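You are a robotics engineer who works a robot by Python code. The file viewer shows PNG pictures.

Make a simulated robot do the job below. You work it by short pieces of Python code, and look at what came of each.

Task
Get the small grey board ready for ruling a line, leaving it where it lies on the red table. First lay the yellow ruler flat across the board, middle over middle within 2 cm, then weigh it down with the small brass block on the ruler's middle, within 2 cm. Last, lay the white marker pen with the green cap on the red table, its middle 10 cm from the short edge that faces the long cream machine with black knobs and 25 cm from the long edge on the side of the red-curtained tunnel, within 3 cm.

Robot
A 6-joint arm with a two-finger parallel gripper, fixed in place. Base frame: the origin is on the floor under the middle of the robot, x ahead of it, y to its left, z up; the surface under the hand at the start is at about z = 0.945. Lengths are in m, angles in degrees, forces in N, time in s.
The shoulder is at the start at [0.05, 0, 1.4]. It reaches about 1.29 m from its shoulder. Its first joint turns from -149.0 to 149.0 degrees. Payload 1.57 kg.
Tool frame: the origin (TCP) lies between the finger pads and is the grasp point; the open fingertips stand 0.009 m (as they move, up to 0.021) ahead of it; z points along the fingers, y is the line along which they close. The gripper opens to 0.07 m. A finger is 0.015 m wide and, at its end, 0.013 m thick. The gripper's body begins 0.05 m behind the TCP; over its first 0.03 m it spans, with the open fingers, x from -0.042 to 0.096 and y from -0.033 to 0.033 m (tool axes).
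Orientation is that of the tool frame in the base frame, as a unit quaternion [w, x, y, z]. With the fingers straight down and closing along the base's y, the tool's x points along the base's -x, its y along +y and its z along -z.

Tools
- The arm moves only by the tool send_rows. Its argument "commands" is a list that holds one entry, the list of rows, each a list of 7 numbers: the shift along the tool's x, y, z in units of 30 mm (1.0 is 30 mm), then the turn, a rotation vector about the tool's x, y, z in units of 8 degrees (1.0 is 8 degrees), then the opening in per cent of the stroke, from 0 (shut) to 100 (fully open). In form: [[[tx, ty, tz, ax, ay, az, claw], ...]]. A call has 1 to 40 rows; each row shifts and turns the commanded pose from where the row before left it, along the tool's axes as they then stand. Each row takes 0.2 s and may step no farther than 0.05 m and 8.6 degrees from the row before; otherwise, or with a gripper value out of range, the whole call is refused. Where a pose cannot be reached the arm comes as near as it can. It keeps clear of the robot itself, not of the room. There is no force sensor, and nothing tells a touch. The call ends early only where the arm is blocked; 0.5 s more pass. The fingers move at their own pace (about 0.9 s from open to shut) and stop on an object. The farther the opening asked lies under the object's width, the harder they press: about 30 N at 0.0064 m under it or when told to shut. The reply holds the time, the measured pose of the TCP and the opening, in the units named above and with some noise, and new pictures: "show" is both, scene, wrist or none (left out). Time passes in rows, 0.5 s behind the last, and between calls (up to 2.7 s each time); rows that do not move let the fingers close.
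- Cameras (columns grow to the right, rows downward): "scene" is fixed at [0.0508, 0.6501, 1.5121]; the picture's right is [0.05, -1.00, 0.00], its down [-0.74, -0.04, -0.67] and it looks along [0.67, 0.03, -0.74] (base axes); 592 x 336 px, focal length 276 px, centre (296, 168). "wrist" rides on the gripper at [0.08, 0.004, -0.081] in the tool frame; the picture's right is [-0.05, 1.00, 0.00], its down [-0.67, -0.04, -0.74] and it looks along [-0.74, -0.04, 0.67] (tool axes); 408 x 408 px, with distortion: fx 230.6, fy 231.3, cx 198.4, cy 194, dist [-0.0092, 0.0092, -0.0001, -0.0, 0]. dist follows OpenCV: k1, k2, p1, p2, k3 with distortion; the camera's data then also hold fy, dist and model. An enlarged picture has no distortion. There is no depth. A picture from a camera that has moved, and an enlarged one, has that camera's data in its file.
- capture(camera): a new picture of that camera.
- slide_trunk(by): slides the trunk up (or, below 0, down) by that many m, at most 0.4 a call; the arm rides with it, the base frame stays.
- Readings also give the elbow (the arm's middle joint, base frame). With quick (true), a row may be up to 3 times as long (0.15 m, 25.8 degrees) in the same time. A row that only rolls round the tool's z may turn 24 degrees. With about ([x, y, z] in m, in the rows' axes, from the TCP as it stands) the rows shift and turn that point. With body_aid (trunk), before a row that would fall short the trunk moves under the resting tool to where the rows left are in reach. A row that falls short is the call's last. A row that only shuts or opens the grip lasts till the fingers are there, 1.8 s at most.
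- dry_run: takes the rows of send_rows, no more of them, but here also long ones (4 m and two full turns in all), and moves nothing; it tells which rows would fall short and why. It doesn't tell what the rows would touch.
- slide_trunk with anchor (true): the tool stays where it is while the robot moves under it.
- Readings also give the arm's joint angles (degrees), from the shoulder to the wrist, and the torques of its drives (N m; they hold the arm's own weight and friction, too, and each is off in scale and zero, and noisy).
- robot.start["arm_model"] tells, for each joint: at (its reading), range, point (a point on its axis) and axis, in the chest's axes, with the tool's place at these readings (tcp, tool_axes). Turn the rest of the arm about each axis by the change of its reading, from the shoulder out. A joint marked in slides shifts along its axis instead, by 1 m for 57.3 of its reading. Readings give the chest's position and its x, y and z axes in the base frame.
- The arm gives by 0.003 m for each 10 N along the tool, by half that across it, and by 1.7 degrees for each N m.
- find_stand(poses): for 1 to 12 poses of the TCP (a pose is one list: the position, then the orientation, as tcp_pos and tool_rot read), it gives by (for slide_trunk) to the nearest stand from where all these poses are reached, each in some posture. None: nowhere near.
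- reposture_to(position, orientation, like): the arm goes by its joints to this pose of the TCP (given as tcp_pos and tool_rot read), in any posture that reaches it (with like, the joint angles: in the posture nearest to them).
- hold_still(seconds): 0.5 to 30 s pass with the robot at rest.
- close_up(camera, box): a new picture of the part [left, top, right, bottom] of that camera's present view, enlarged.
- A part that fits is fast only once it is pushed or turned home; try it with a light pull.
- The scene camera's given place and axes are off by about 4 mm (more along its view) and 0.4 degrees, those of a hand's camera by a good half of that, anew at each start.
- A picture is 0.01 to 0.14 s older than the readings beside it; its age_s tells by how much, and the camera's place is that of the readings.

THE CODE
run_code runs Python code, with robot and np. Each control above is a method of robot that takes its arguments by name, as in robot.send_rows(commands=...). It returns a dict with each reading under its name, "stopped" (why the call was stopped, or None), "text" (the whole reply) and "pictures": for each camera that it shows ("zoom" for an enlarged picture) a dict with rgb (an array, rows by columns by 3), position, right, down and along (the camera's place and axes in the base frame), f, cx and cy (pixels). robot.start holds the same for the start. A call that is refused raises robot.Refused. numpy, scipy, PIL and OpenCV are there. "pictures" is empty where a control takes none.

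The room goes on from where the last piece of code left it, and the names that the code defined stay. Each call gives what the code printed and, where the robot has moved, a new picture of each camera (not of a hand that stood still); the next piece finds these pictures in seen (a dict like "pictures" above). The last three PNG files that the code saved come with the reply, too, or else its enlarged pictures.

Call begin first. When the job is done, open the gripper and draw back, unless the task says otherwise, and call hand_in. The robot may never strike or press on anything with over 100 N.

Request:
begin()

```text
The code runs in /workdir/runs/start0.
clock: 0.0
tcp_pos: [0.4653, 0.5283, 1.2137]
tool_rot: [0.0, 0.0, 1.0, 0.0]
opening: 0.0699
joint angles: [-51.8, 0.0, 5.8, 5.2, 0.0, -90.0, 51.8]
joint torques: [0.02, -0.05, -0.34, 0.0, 0.03, -0.01, 0.0]
elbow: [0.4049, 0.4466, 1.4011]
trunk travel left (down, up): [-0.895, 0.075]
chest position: [0.0002, 0.0001, 1.4]
chest axes: [[1.0, -0.0002, 0.0], [0.0002, 1.0, -0.0001], [0.0, 0.0001, 1.0]]
at 0 s; pictures: scene, wrist
```

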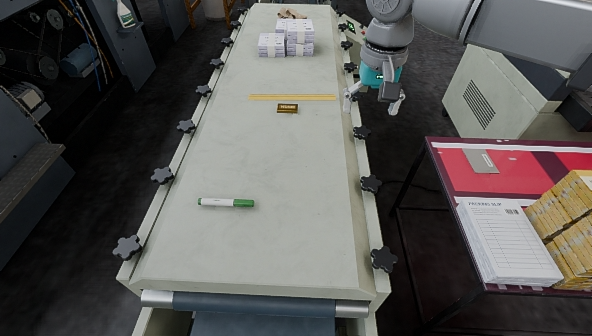

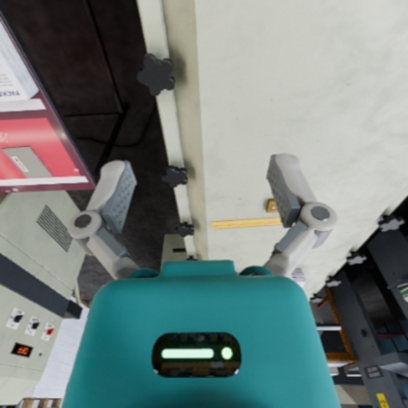

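```python
import numpy as np, json
from PIL import Image
s=robot.start
print(s.keys())
for k,v in s.items():
    if k!='pictures': print(k, v)
for c,p in s['pictures'].items():
    print(c,{k:(v if k!='rgb' else v.shape) for k,v in p.items()})
r=robot.close_up(camera='scene',box=[400,110,592,310])
print(r['text'])
r=robot.close_up(camera='scene',box=[230,70,370,130])
r=robot.close_up(camera='scene',box=[180,175,280,230])
```

```text
dict_keys(['stopped', 'text', 'clock', 'tcp_pos', 'tool_rot', 'opening', 'joint angles', 'joint torques', 'elbow', 'trunk travel left (down, up)', 'chest position', 'chest axes', 'pictures', 'arm_model'])
stopped None
text clock: 0.0
tcp_pos: [0.4653, 0.5283, 1.2137]
tool_rot: [0.0, 0.0, 1.0, 0.0]
opening: 0.0699
joint angles: [-51.8, 0.0, 5.8, 5.2, 0.0, -90.0, 51.8]
joint torques: [0.02, -0.05, -0.34, 0.0, 0.03, -0.01, 0.0]
elbow: [0.4049, 0.4466, 1.4011]
trunk travel left (down, up): [-0.895, 0.075]
chest position: [0.0002, 0.0001, 1.4]
chest axes: [[1.0, -0.0002, 0.0], [0.0002, 1.0, -0.0001], [0.0, 0.0001, 1.0]]
clock 0.0
tcp_pos [0.4653, 0.5283, 1.2137]
tool_rot [0.0, 0.0, 1.0, 0.0]
opening 0.0699
joint angles [-51.8, 0.0, 5.8, 5.2, 0.0, -90.0, 51.8]
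joint torques [0.02, -0.05, -0.34, 0.0, 0.03, -0.01, 0.0]
elbow [0.4049, 0.4466, 1.4011]
trunk travel left (down, up) [-0.895, 0.075]
chest position [0.0002, 0.0001, 1.4]
chest axes [[1.0, -0.0002, 0.0], [0.0002, 1.0, -0.0001], [0.0, 0.0001, 1.0]]
arm_model {'at': [-51.78, 0.0, 5.78, 5.23, 0.0, -90.0, 51.79], 'range': [[-147.0, 147.0], [0.0, 0.0], [0.0, 18.0], [0.0, 18.0], [-164.0, 164.0], [-115.0, 115.0], [-172.0, 172.0]], 'point': [[0.05, -0.0001, -0.1098], [0.05, -0.0001, 0.0002], [0.3351, 0.362, 0.0002], [0.4039, 0.4494, 0.0002], [0.4039, 0.4494, 0.0002], [0.4657, 0.5279, 0.0002], [0.4658, 0.5279, -0.0648]], 'axis': [[0.0, 0.0001, -1.0], [0.0, 0.0, 0.0], [0.6187, 0.7857, 0.0001], [0.6187, 0.7857, 0.0001], [0.6187, 0.7857, 0.0001], [0.7857, -0.6187, 0.0001], [0.0001, 0.0, -1.0]], 'slides': [False, False, True, True, False, False, False], 'tcp': [0.4658, 0.5279, -0.1859], 'tool_axes': [[-1.0, 0.0002, -0.0001], [0.0002, 1.0, 0.0], [0.0001, 0.0, -1.0]]}
scene {'position': array([0.0508, 0.6501, 1.5121]), 'right': array([ 0.0475, -0.9989,  0.    ]), 'down': array([-0.7424, -0.0353, -0.669 ]), 'along': array([ 0.6683,  0.0318, -0.7433]), 'f': 276.1, 'cx': 296.0, 'cy': 168.0, 'age_s': 0.042, 'rgb': (336, 592, 3)}
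wrist {'position': array([0.3844, 0.5337, 1.2931]), 'right': array([ 0.0534,  0.9986, -0.0014]), 'down': array([ 0.6665, -0.0346,  0.7447]), 'along': array([ 0.7436, -0.0407, -0.6674]), 'f': 230.6, 'cx': 198.4, 'cy': 194.0, 'fy': 231.3, 'dist': array([-0.0092,  0.0092, -0.0001, -0.    ,  0.    ]), 'model': 'radial', 'age_s': 0.044, 'rgb': (408, 408, 3)}
1.68 times; it has an f, cx and cy of its own
at 0 s; pictures: 002_zoom.png, 003_zoom.png, 004_zoom.png
```

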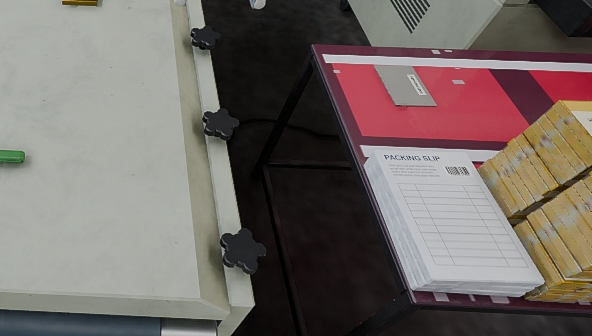

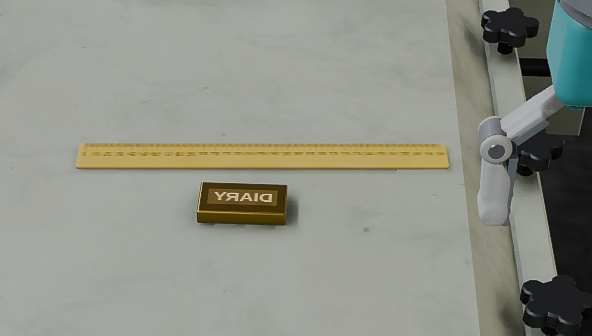

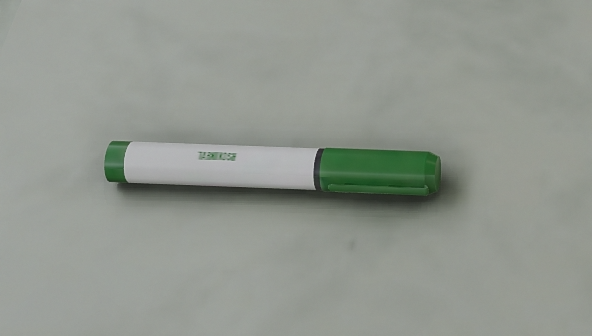

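```python
import cv2
from scipy.spatial.transform import Rotation as Rot
def ray(p,u,v):
    fx=p['f']; fy=p.get('fy',fx)
    if 'dist' in p and p['dist'] is not None:
        K=np.array([[fx,0,p['cx']],[0,fy,p['cy']],[0,0,1.]])
        x,y=cv2.undistortPoints(np.array([[[u,v]]],float),K,np.array(p['dist'],float))[0,0]
    else:
        x=(u-p['cx'])/fx; y=(v-p['cy'])/fy
    d=np.array(p['along'])+x*np.array(p['right'])+y*np.array(p['down'])
    return np.array(p['position']),d/np.linalg.norm(d)
def onz(p,u,v,z):
    o,d=ray(p,u,v); return o+d*(z-o[2])/d[2]
def proj(p,X):
    X=np.array(X,float)-p['position']; z=X@p['along']; x=X@p['right']/z; y=X@p['down']/z
    if 'dist' in p and p['dist'] is not None:
        k=p['dist']; r2=x*x+y*y; s=1+k[0]*r2+k[1]*r2*r2; x*=s;y*=s
    return np.array([p['cx']+p['f']*x,p['cy']+p.get('fy',p['f'])*y])
def tri(obs):
    A=np.zeros((3,3));b=np.zeros(3)
    rs=[ray(*o) for o in obs]
    for o,d in rs:
        M=np.eye(3)-np.outer(d,d);A+=M;b+=M@o
    X=np.linalg.solve(A,b)
    return X,[round(float(np.linalg.norm(np.cross(X-o,d))),4) for o,d in rs]
np.set_printoptions(precision=4,suppress=True)
S0=s['pictures']['scene'];W0=s['pictures']['wrist']
for n,(u,v) in dict(rl=(248,97),rr=(336,97),blk=(287,108),penl=(198,202),penr=(254,203)).items():
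    print(n,onz(S0,u,v,0.945))
Image.fromarray(W0['rgb']).resize((1224,1224),Image.LANCZOS).save('w0.png')
Image.fromarray(S0['rgb']).resize((1776,1008),Image.LANCZOS).save('s0.png')
```

```text
rl [0.8955 0.8631 0.945 ]
rr [0.9106 0.547  0.945 ]
blk [0.8362 0.7184 0.945 ]
penl [0.4354 0.9125 0.945 ]
penr [0.4391 0.7729 0.945 ]
at 0 s; pictures: w0.png, s0.png
```

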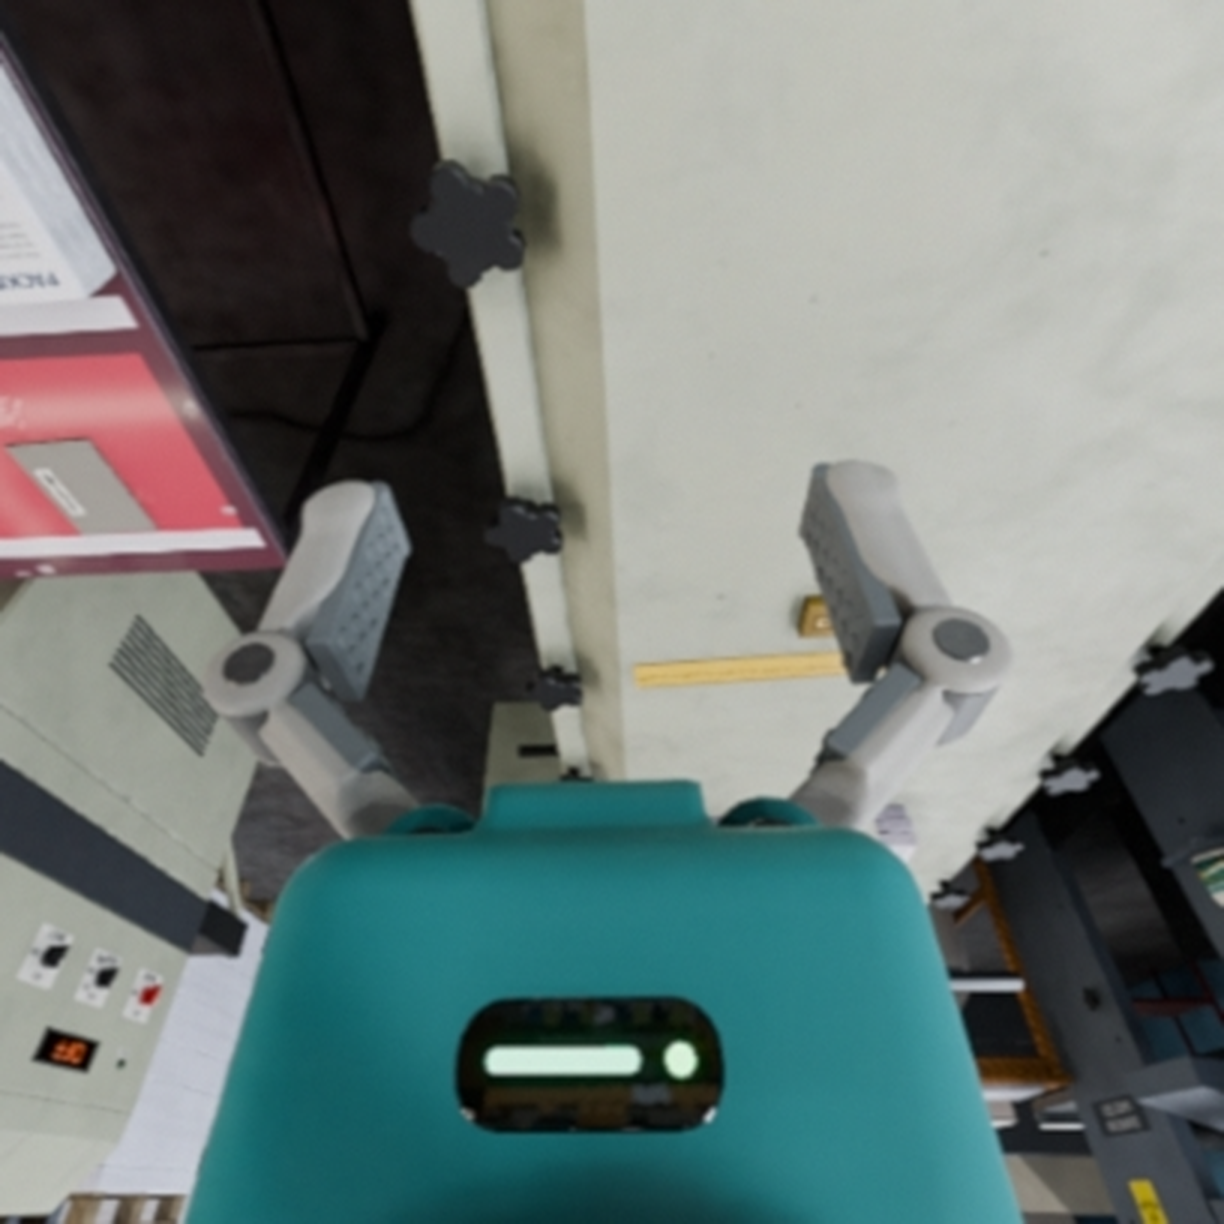

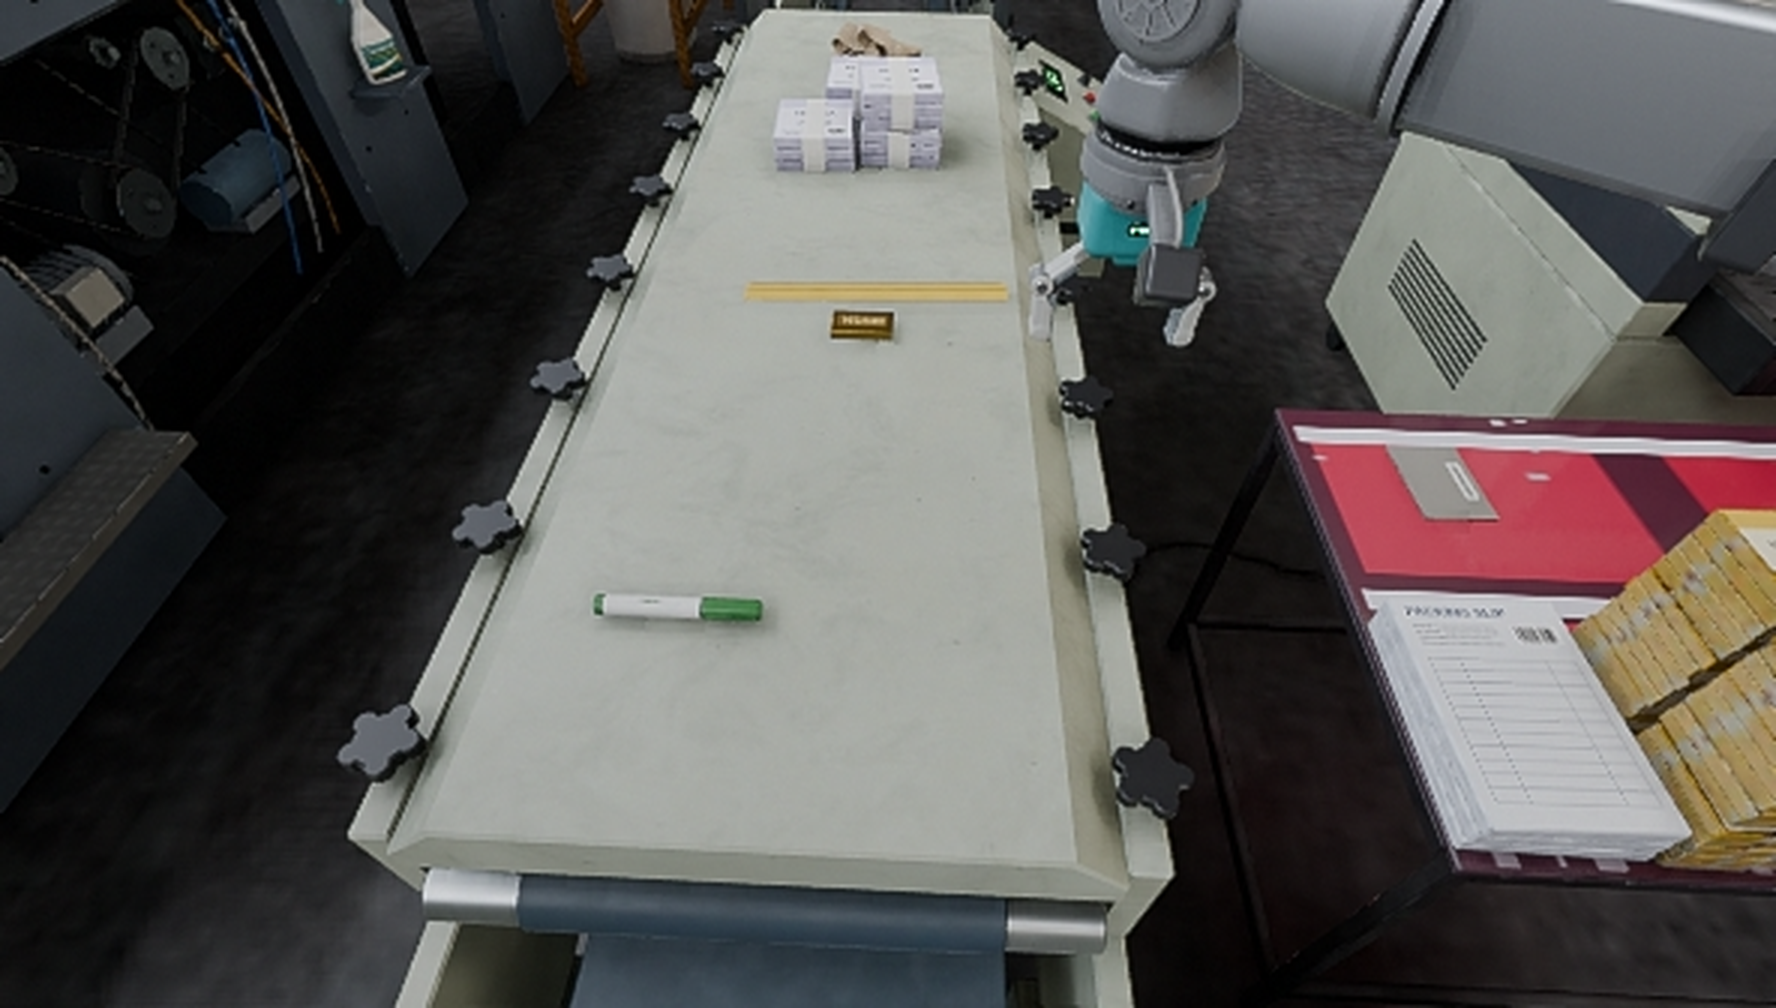

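```python
def t3(a,b): return tri([(S0,a[0]/3,a[1]/3),(W0,b[0]/3,b[1]/3)])
print('corner',t3((1277,411),(287,567)))
print('board nl',t3((1423,518),(87,439)))
print('board nr',t3((1498,519),(7,446)))
print('ruler end',t3((1007,291),(636,676)))
print('spot',t3((950,343),(720,597)))
print('knob',t3((1112,549),(467,224)))
print('knob',t3((1085,395),(523,530)))
```

```text
corner (array([0.9604, 0.1389, 0.7311]), [0.0043, 0.0043])
board nl (array([ 0.7818, -0.0049,  0.713 ]), [0.004, 0.004])
board nr (array([ 0.8019, -0.1172,  0.6923]), [0.0023, 0.0023])
ruler end (array([0.948 , 0.5432, 0.916 ]), [0.0036, 0.0036])
spot (array([0.8245, 0.6143, 0.9253]), [0.0046, 0.0046])
knob (array([0.5128, 0.4711, 0.949 ]), [0.0055, 0.0055])
knob (array([0.7216, 0.4702, 0.9429]), [0.0064, 0.0064])
at 0 s; pictures: none, as the robot has not moved
```

```python
def q2R(q): return Rot.from_quat([q[1],q[2],q[3],q[0]])
def R2q(R):
    x,y,z,w=R.as_quat(); return [w,x,y,z]
Rdown=q2R([0,0,1,0])
def ori(yaw=0,tilt=0):
    # yaw about base z; tilt about tool y
    return Rot.from_euler('z',yaw,degrees=True)*Rdown*Rot.from_euler('y',tilt,degrees=True)
ST=dict(p=np.array(s['tcp_pos']),R=q2R(s['tool_rot']),g=100.,last=s)
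def mkrows(p0,R0,p1,R1,g,step=0.03,astep=6.0,ease=True):
    d=np.linalg.norm(p1-p0); rv=(R0.inv()*R1).as_rotvec(); a=np.degrees(np.linalg.norm(rv))
    n=max(1,int(np.ceil(max(d/step,a/astep))))
    if ease and n>=3:
        w=np.array([0.35,0.7]+[1]*(n-2)+[0.7,0.35]) 
    else: w=np.ones(n)
    f=np.concatenate([[0],np.cumsum(w)/w.sum()])
    rows=[]
    for i in range(len(w)):
        Ri=R0*Rot.from_rotvec(rv*f[i])
        df=f[i+1]-f[i]
        t=Ri.inv().apply((p1-p0)*df)/0.03
        rows.append([*map(float,t),*map(float,np.degrees(rv*df)/8),float(g)])
    return rows
def upd(r):
    ST['last']=r
    return r
def rep(r):
    R=q2R(r['tool_rot'])
    print('t',r['clock'],'tcp',r['tcp_pos'],'err',np.array(r['tcp_pos'])-ST['p'],'rerr',np.degrees((R*ST['R'].inv()).as_rotvec()).round(2),'open',r['opening'],'stopped',r['stopped'])
    print('   j',r['joint angles'],'tq',r['joint torques'],'chest z',r['chest position'][2])
def go(p=None,R=None,g=None,step=0.03,astep=6.0,show='none',aid=False,dry=False,quiet=False):
    p=ST['p'] if p is None else np.array(p,float); R=ST['R'] if R is None else R; g=ST['g'] if g is None else g
    rows=mkrows(ST['p'],ST['R'],p,R,g,step,astep)
    if dry:
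        print(robot.dry_run(commands=[rows[:40]])['text']); return
    for i in range(0,len(rows),40):
        kw=dict(commands=[rows[i:i+40]])
        if i+40>=len(rows) and show!='none': kw['show']=show
        if aid: kw['body_aid']='trunk'
        r=upd(robot.send_rows(**kw))
        if r['stopped']:
            print('STOPPED',r['text']); ST['p']=np.array(r['tcp_pos']);ST['R']=q2R(r['tool_rot']);ST['g']=g; return r
    ST['p']=p;ST['R']=R;ST['g']=g
    if not quiet: rep(r)
    return r
def save(p,name,k=3,rot=False):
    im=Image.fromarray(p['rgb']); im=im.resize((im.width*k,im.height*k),Image.LANCZOS)
    if rot: im=im.rotate(180)
    im.save(name)
go([0.5,0.1,1.2137],ori(0,0),dry=True)
print(robot.find_stand(poses=[[0.85,-0.03,0.73,0,0,1,0]])['text'])
print(robot.find_stand(poses=[[0.92,0.71,0.93,0,0,1,0]])['text'])
```

```text
would fall short: row 13, 14, 15, 16 (row 13: joint 2, 3 at its end (1 is at the shoulder); short by 0.017 m and 0.0 degrees; no clear posture reaches the last pose from here; with body_aid the robot looks for a place from which the rows are in reach)
by: None
by: None
at 0 s; pictures: scene, wrist
```

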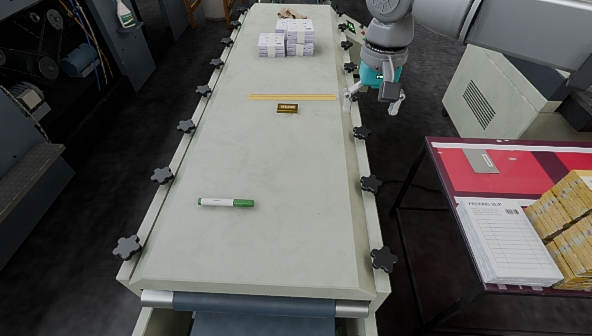

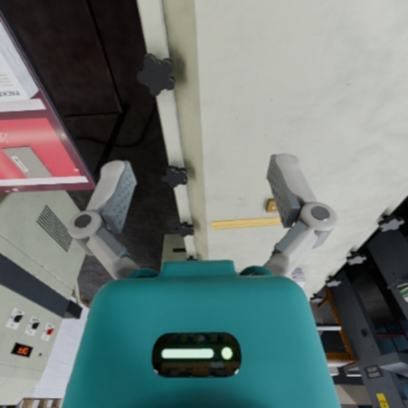

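```python
go([0.4653,0.5283,1.0],dry=True)
go([0.4653,0.5283,1.18],dry=True)
go([0.4653,0.5283,1.27],dry=True)
go([0.62,0.1,1.2137],dry=True)
go([0.62,0.1,1.2137],ori(0,-30),dry=True)
for z in [0.73,0.75,0.8,0.9,1.0]:
    print(z,robot.find_stand(poses=[[0.85,-0.03,z,0,0,1,0]])['text'])
```

```text
would fall short: row 1, 2, 3, 4, 5, 6, 7, 8, 9, 10 (row 1: the arm can't take that pose from this posture; short by 0.009 m and 0.0 degrees; no clear posture reaches the last pose from here; with body_aid the robot looks for a place from which the rows are in reach)
would fall short: row 1, 2 (row 1: the arm can't take that pose from this posture; short by 0.017 m and 0.0 degrees; no clear posture reaches the last pose from here; with body_aid the robot looks for a place from which the rows are in reach)
would fall short: row 1, 2 (row 1: the arm can't take that pose from this posture; short by 0.029 m and 0.0 degrees; no clear posture reaches the last pose from here; with body_aid the robot looks for a place from which the rows are in reach)
every row is in reach
would fall short: row 6, 9, 11, 13, 15, 17 (row 6: the arm can't take that pose from this posture; short by 0.028 m and 2.0 degrees; no clear posture reaches the last pose from here; it does with the tool turned by [0.0, 30.0, 0.0] degrees about the base axes; with body_aid the robot looks for a place from which the rows are in reach)
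0.73 by: None
0.75 by: None
0.8 by: None
0.9 by: None
1.0 by: None
at 0 s; pictures: scene, wrist
```

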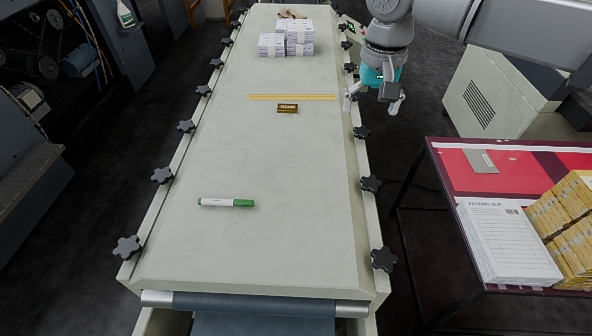

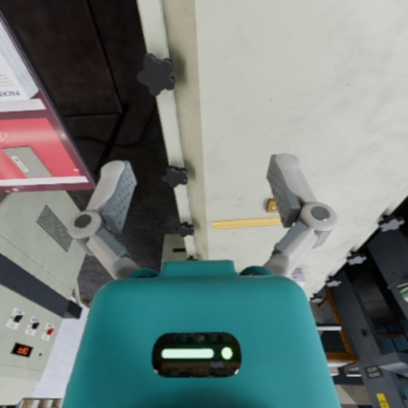

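```python
L=0.1862
def wc(p,R): return np.array(p)-L*R.apply([0,0,1])
def path_rows(W0_,R0,W1,R1,g,step,astep,polar=False):
    rv=(R0.inv()*R1).as_rotvec(); a=np.degrees(np.linalg.norm(rv))
    d=np.linalg.norm(W1-W0_)+L*np.linalg.norm(R0.apply([0,0,1])-R1.apply([0,0,1]))
    if polar:
        c=np.array([0.05,0]); a0=np.arctan2(*(W0_[:2]-c)[::-1]); a1=np.arctan2(*(W1[:2]-c)[::-1])
        r0=np.linalg.norm(W0_[:2]-c); r1=np.linalg.norm(W1[:2]-c); d=max(d,np.hypot(r1-r0,max(r0,r1)*(a1-a0)))
    n=max(1,int(np.ceil(max(d/step,a/astep))))
    w=np.array([0.35,0.7]+[1]*(n-2)+[0.7,0.35]) if n>=3 else np.ones(n)
    f=np.concatenate([[0],np.cumsum(w)/w.sum()])
    Rs=[R0*Rot.from_rotvec(rv*x) for x in f]
    if polar:
        Ws=[np.array([0.05+(r0+(r1-r0)*x)*np.cos(a0+(a1-a0)*x),(r0+(r1-r0)*x)*np.sin(a0+(a1-a0)*x),W0_[2]+(W1[2]-W0_[2])*x]) for x in f]
    else: Ws=[W0_+(W1-W0_)*x for x in f]
    Ps=[Ws[i]+L*Rs[i].apply([0,0,1]) for i in range(len(f))]
    rows=[]
    for i in range(len(w)):
        t=Rs[i].inv().apply(Ps[i+1]-Ps[i])/0.03
        rows.append([*map(float,t),*map(float,np.degrees(rv*(f[i+1]-f[i]))/8),float(g)])
    return rows,Ps[-1]
def mv(xy=None,R=None,g=None,step=0.03,astep=6.0,show='none',dry=False,polar=False,quiet=False):
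    """TCP to xy with orientation R, wrist centre stays at its height"""
    R=ST['R'] if R is None else R; g=ST['g'] if g is None else g
    Wa=wc(ST['p'],ST['R'])
    if xy is None: Wb=Wa.copy()
    else: Wb=wc([xy[0],xy[1],0],R); Wb[2]=Wa[2]
    rows,p=path_rows(Wa,ST['R'],Wb,R,g,step,astep,polar)
    if dry:
        print('dry',len(rows),p,robot.dry_run(commands=[rows[:40]])['text']); return
    for i in range(0,len(rows),40):
        kw=dict(commands=[rows[i:i+40]])
        if i+40>=len(rows) and show!='none': kw['show']=show
        r=upd(robot.send_rows(**kw))
        if r['stopped']:
            print('STOPPED',r['text']); ST['p']=np.array(r['tcp_pos']);ST['R']=q2R(r['tool_rot']);ST['g']=g; return r
    ST['p']=p;ST['R']=R;ST['g']=g
    if not quiet: rep(r)
    return r
def lift(dz,quiet=False):
    r=upd(robot.slide_trunk(by=float(dz))); ST['p']=ST['p']+[0,0,dz]
    if not quiet: rep(r)
    return r
def toz(z,quiet=False):
    dz=z-ST['p'][2]
    while abs(dz)>0.39:
        lift(np.sign(dz)*0.3,quiet); dz=z-ST['p'][2]
    return lift(dz,quiet)
mv([0.6,0.05],ori(0,0),dry=True,polar=True)
r=mv([0.6,0.05],ori(0,0),polar=True,show='both')
V1=r['pictures']['wrist']; save(V1,'a.png',3,True)
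```

```text
dry 21 [0.6    0.05   1.2137] every row is in reach
t 4.8 tcp [0.6002, 0.0502, 1.2135] err [ 0.0002  0.0002 -0.0002] rerr [0. 0. 0.] open 0.0699 stopped None
   j [-5.1, 0.0, 2.3, 1.8, 0.0, -90.0, 5.1] tq [-0.41, -0.03, 0.29, 0.17, -0.07, -0.04, 0.04] chest z 1.4
at 5 s; pictures: scene, wrist, a.png
```

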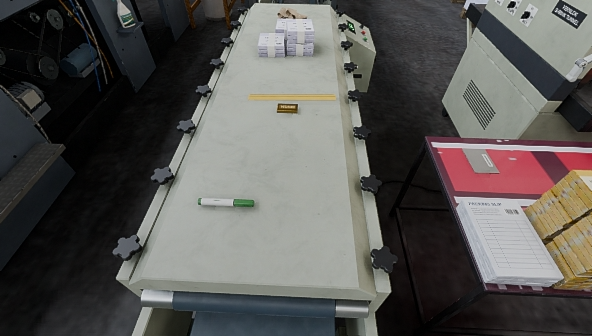

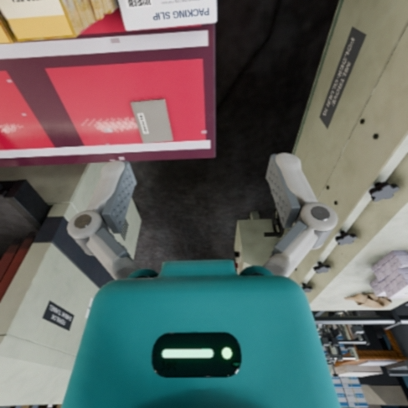

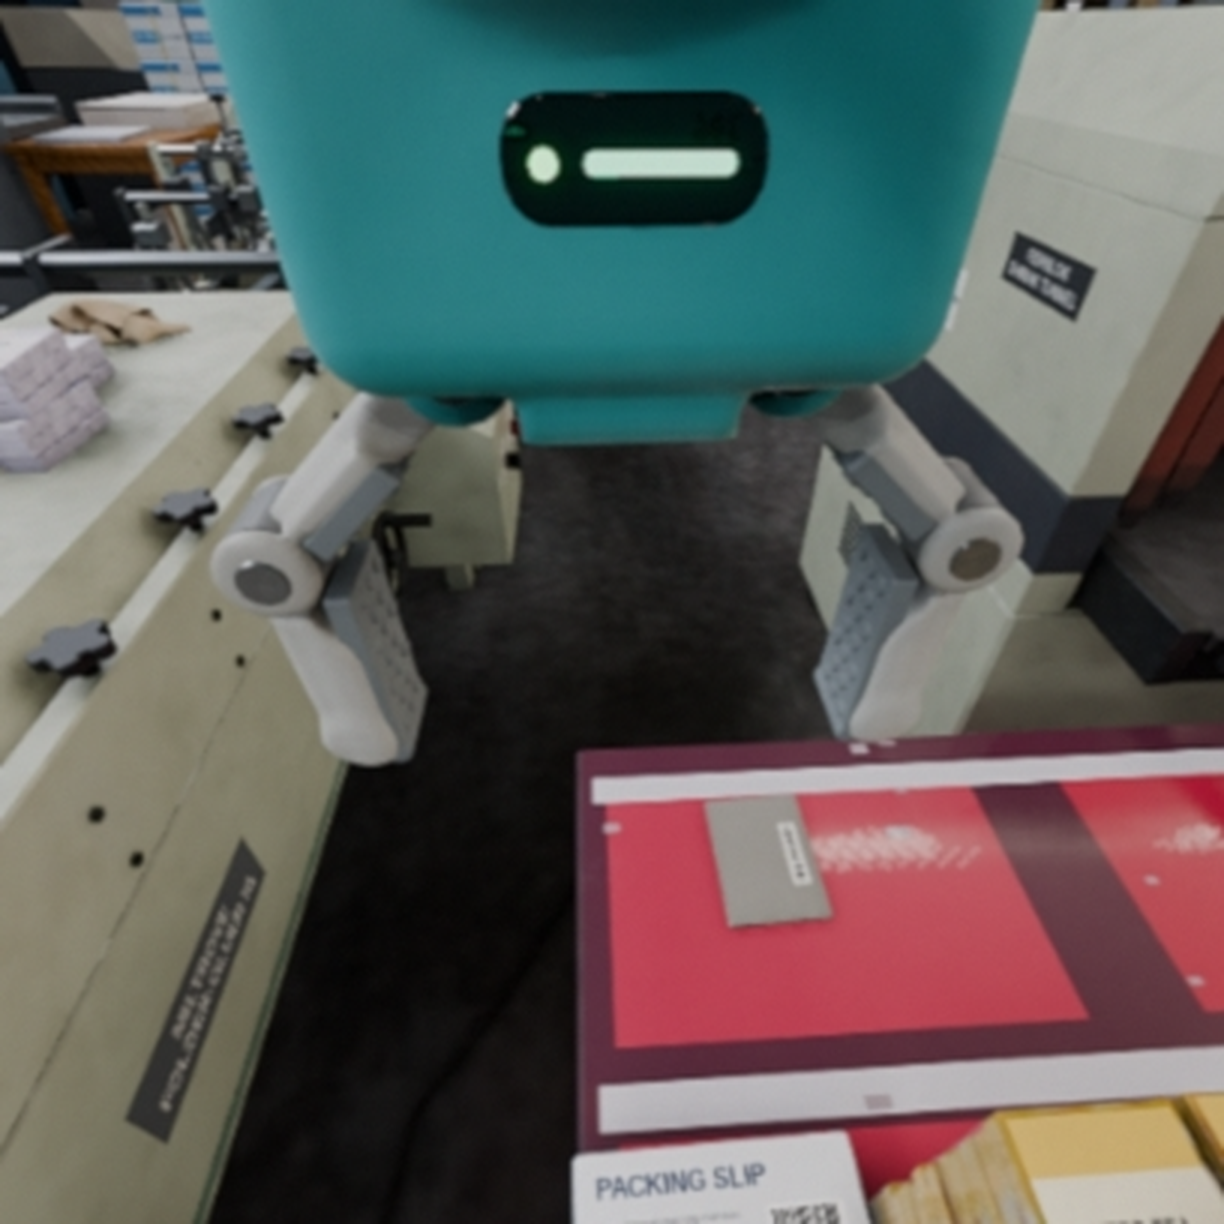

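```python
r=mv([0.62,0.05],ori(0,22),show='wrist'); V2=r['pictures']['wrist']
r=mv([0.62,-0.2],ori(0,22),show='wrist'); V3=r['pictures']['wrist']
r=mv([0.80,0.05],ori(0,22),show='wrist'); V4=r['pictures']['wrist']
save(V2,'a.png');save(V3,'b.png');save(V4,'c.png')
```

```text
t 7.0 tcp [0.6204, 0.0498, 1.2277] err [ 0.0004 -0.0002  0.0004] rerr [-0.23  0.15  0.04] open 0.0699 stopped None
   j [-4.5, 0.0, 4.9, 4.4, 1.6, -112.0, 4.8] tq [0.42, -0.04, 0.06, -0.02, 0.07, -0.42, -0.01] chest z 1.4004
t 9.5 tcp [0.6204, -0.1998, 1.2271] err [ 0.0004  0.0002 -0.0002] rerr [-0.11  0.01  0.02] open 0.0699 stopped None
   j [17.3, 0.0, 5.7, 5.3, -6.9, -110.9, -18.6] tq [-0.13, 0.0, -0.25, -0.12, -0.24, -0.38, -0.04] chest z 1.4003
t 12.7 tcp [0.801, 0.0488, 1.2282] err [ 0.001  -0.0012  0.0009] rerr [-0.22  0.01  0.04] open 0.0699 stopped None
   j [-3.5, 0.0, 10.0, 9.6, 1.2, -112.0, 3.7] tq [0.43, -0.05, -0.24, -0.2, 0.11, -0.44, -0.05] chest z 1.4003
at 13 s; pictures: scene, wrist, a.png, b.png, c.png
```

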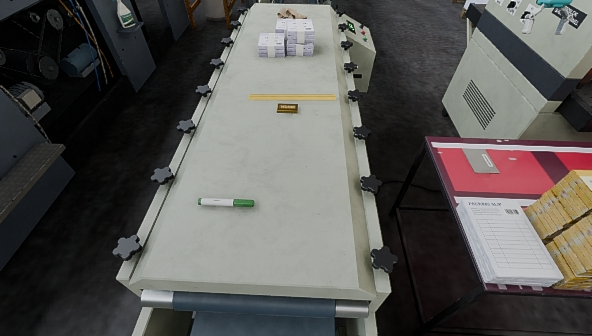

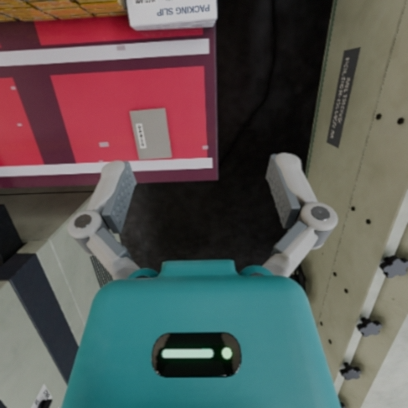

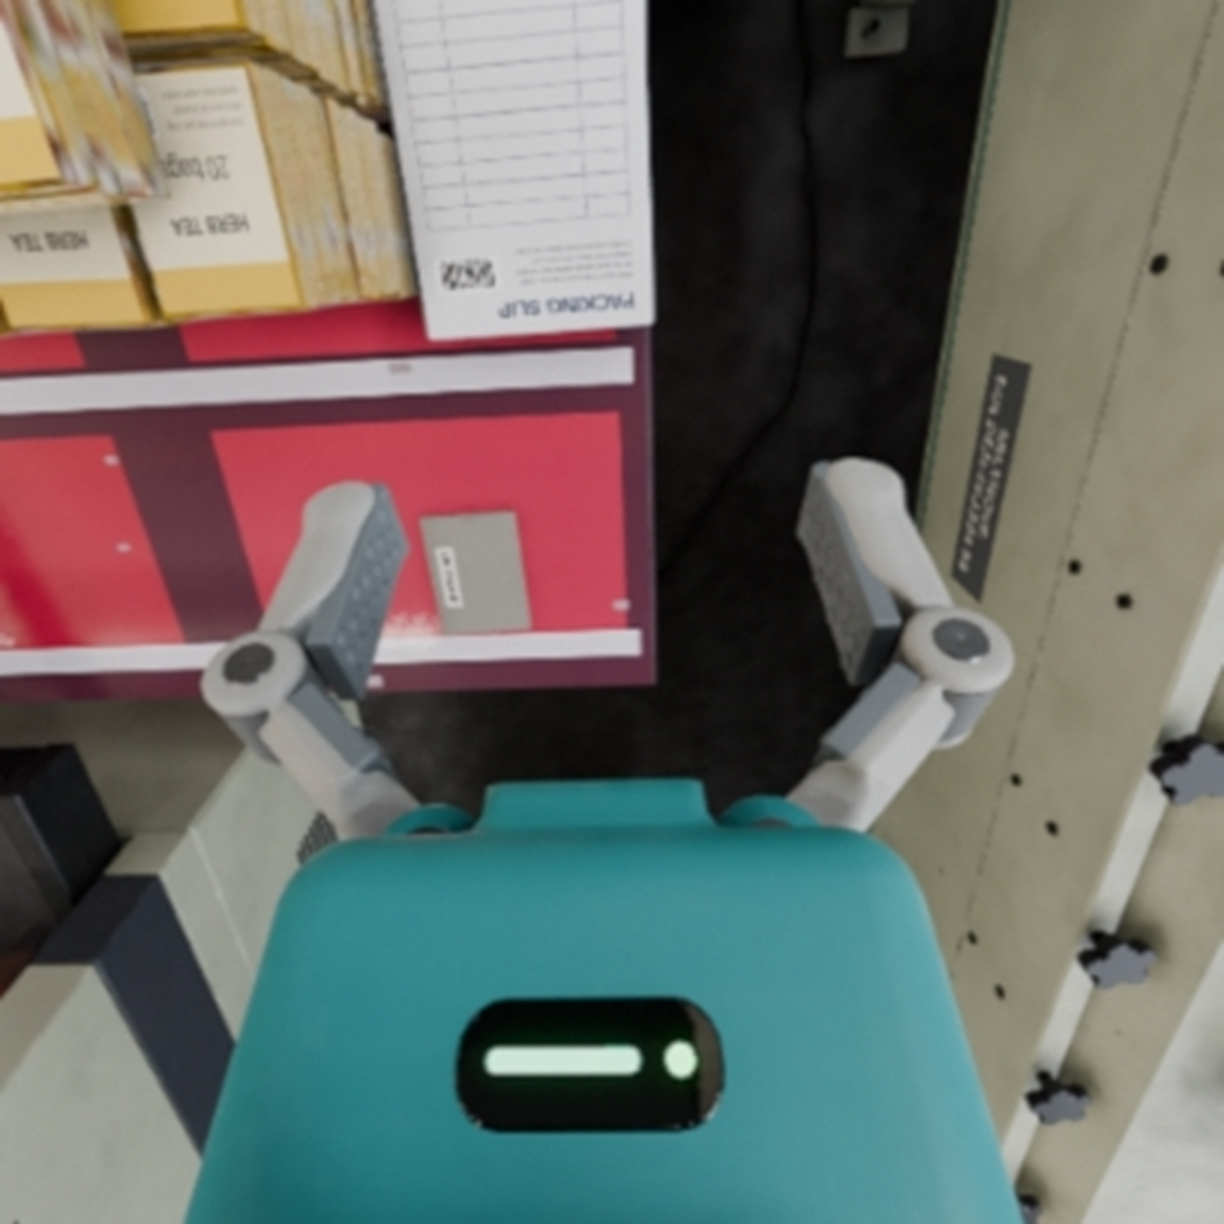

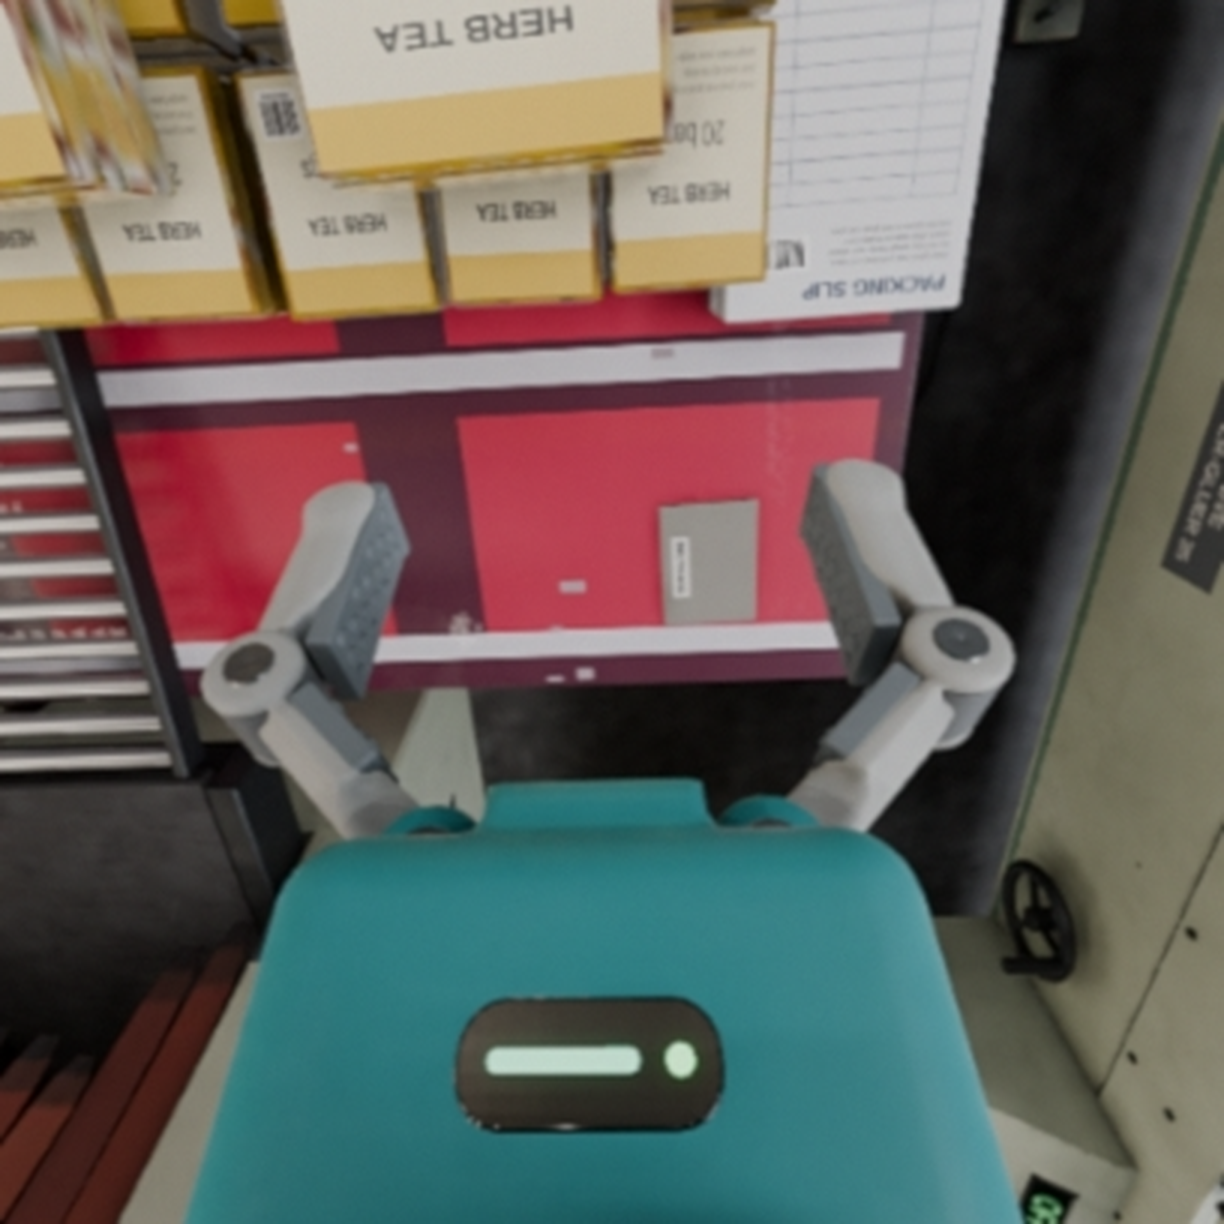

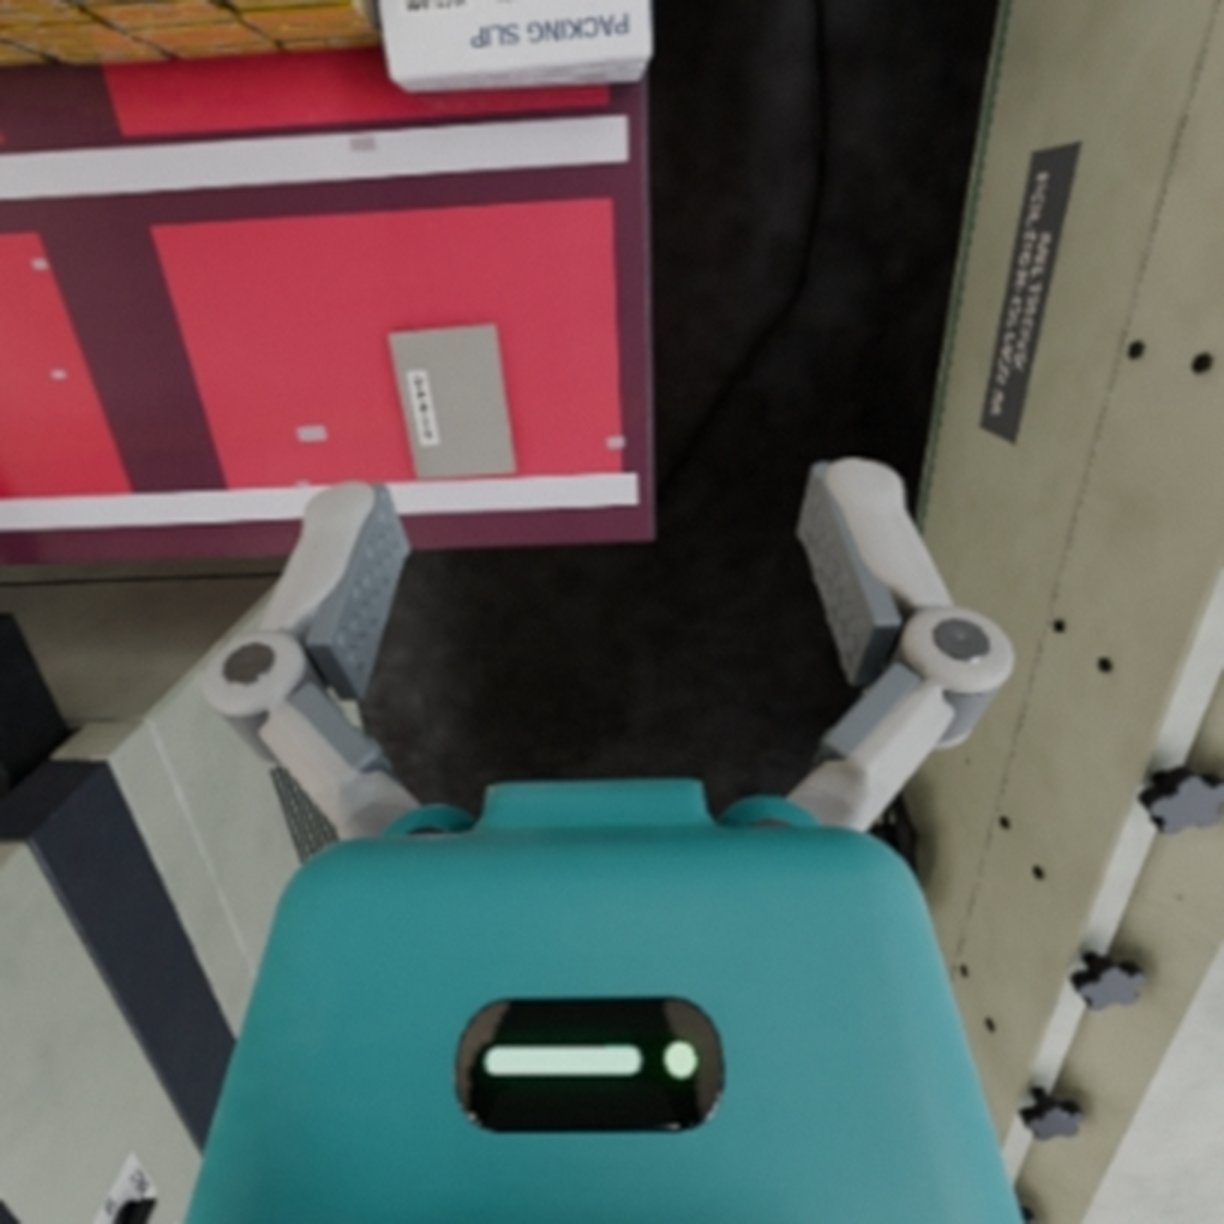

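```python
def T(*o):
    X,e=tri([(p,u/3,v/3) for p,u,v in o]); return X,e
f=lambda u,v:(V1,1224-u,1224-v)
print('corner',T(f(577,751),(V2,657,684),(V4,656,540),(W0,287,567)))
print('red corner',T(f(616,1048),(V2,618,410),(V3,879,398),(V4,612,198)))
print('red corner2',T(f(1089,1018),(V2,211,430),(V3,457,416),(V4,151,226)))
print('b1',T(f(728,926),(V2,515,511),(V3,757,500),(V4,497,323)))
print('b2',T(f(832,917),(V2,420,517),(V3,659,506),(V4,389,332)))
print('b3',T(f(795,796),(V2,442,632),(V3,665,624),(V4,417,477)))
print('b4',T(f(705,801),(V2,530,629),(V3,756,620),(V4,516,471)))
print('paper c1',T((V2,654,323),(V3,961,304),(V4,652,57)))
print('paper c2',T((V2,429,339),(V3,726,321),(V4,393,78)))
print('tea c',T((V2,303,305),(V3,765,277)))
print('tea top c',T((V2,60,178),(V3,667,138)))
print('mark',T(f(877,1101),(V2,400,367),(V3,663,353),(V4,363,143)))
```

```text
corner (array([1.034 , 0.0878, 0.6659]), [0.0015, 0.0008, 0.0011, 0.0013])
red corner (array([0.7218, 0.054 , 0.6603]), [0.0016, 0.0011, 0.0007, 0.001])
red corner2 (array([ 0.7232, -0.3509,  0.6593]), [0.0023, 0.001, 0.0021, 0.001])
b1 (array([ 0.8182, -0.0552,  0.6635]), [0.002, 0.0002, 0.002, 0.0025])
b2 (array([ 0.8207, -0.1547,  0.6646]), [0.0023, 0.0007, 0.0018, 0.0017])
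b3 (array([ 0.9571, -0.1503,  0.667 ]), [0.0016, 0.0008, 0.0008, 0.0008])
b4 (array([ 0.9549, -0.0509,  0.6685]), [0.0017, 0.0003, 0.0011, 0.0018])
paper c1 (array([0.6368, 0.0869, 0.7206]), [0.001, 0.0015, 0.0009])
paper c2 (array([ 0.6405, -0.1027,  0.7208]), [0.0013, 0.0007, 0.001])
tea c (array([ 0.5977, -0.1151,  0.9313]), [0.0007, 0.0007])
tea top c (array([ 0.541 , -0.1721,  1.0076]), [0.0006, 0.0006])
mark (array([ 0.6721, -0.1504,  0.6619]), [0.0021, 0.0006, 0.0014, 0.0009])
at 13 s; pictures: none, as the robot has not moved
```

```python
r=mv([0.48,0.06],ori(0,22),show='wrist'); V5=r['pictures']['wrist']
r=mv([0.48,-0.1],ori(0,22),show='wrist'); V6=r['pictures']['wrist']
save(V5,'a.png');save(V6,'b.png')
r=robot.close_up(camera='scene',box=[450,160,592,300]); Z=r['pictures']['zoom']; save(Z,'c.png',2)
```

```text
t 15.8 tcp [0.4809, 0.0607, 1.2271] err [ 0.0009  0.0007 -0.0002] rerr [-0.22  0.01  0.04] open 0.0699 stopped None
   j [-6.9, 0.0, 0.9, 0.5, 2.6, -111.8, 7.4] tq [0.52, -0.04, 0.21, 0.24, 0.05, -0.61, -0.03] chest z 1.4003
t 17.7 tcp [0.481, -0.1007, 1.227] err [ 0.001  -0.0007 -0.0003] rerr [-0.11  0.01  0.02] open 0.0699 stopped None
   j [11.4, 0.0, 1.0, 0.7, -4.6, -111.5, -12.2] tq [-0.55, -0.02, 0.14, -0.34, -0.17, -0.42, -0.03] chest z 1.4003
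at 18 s; pictures: scene, wrist, a.png, b.png, c.png
```

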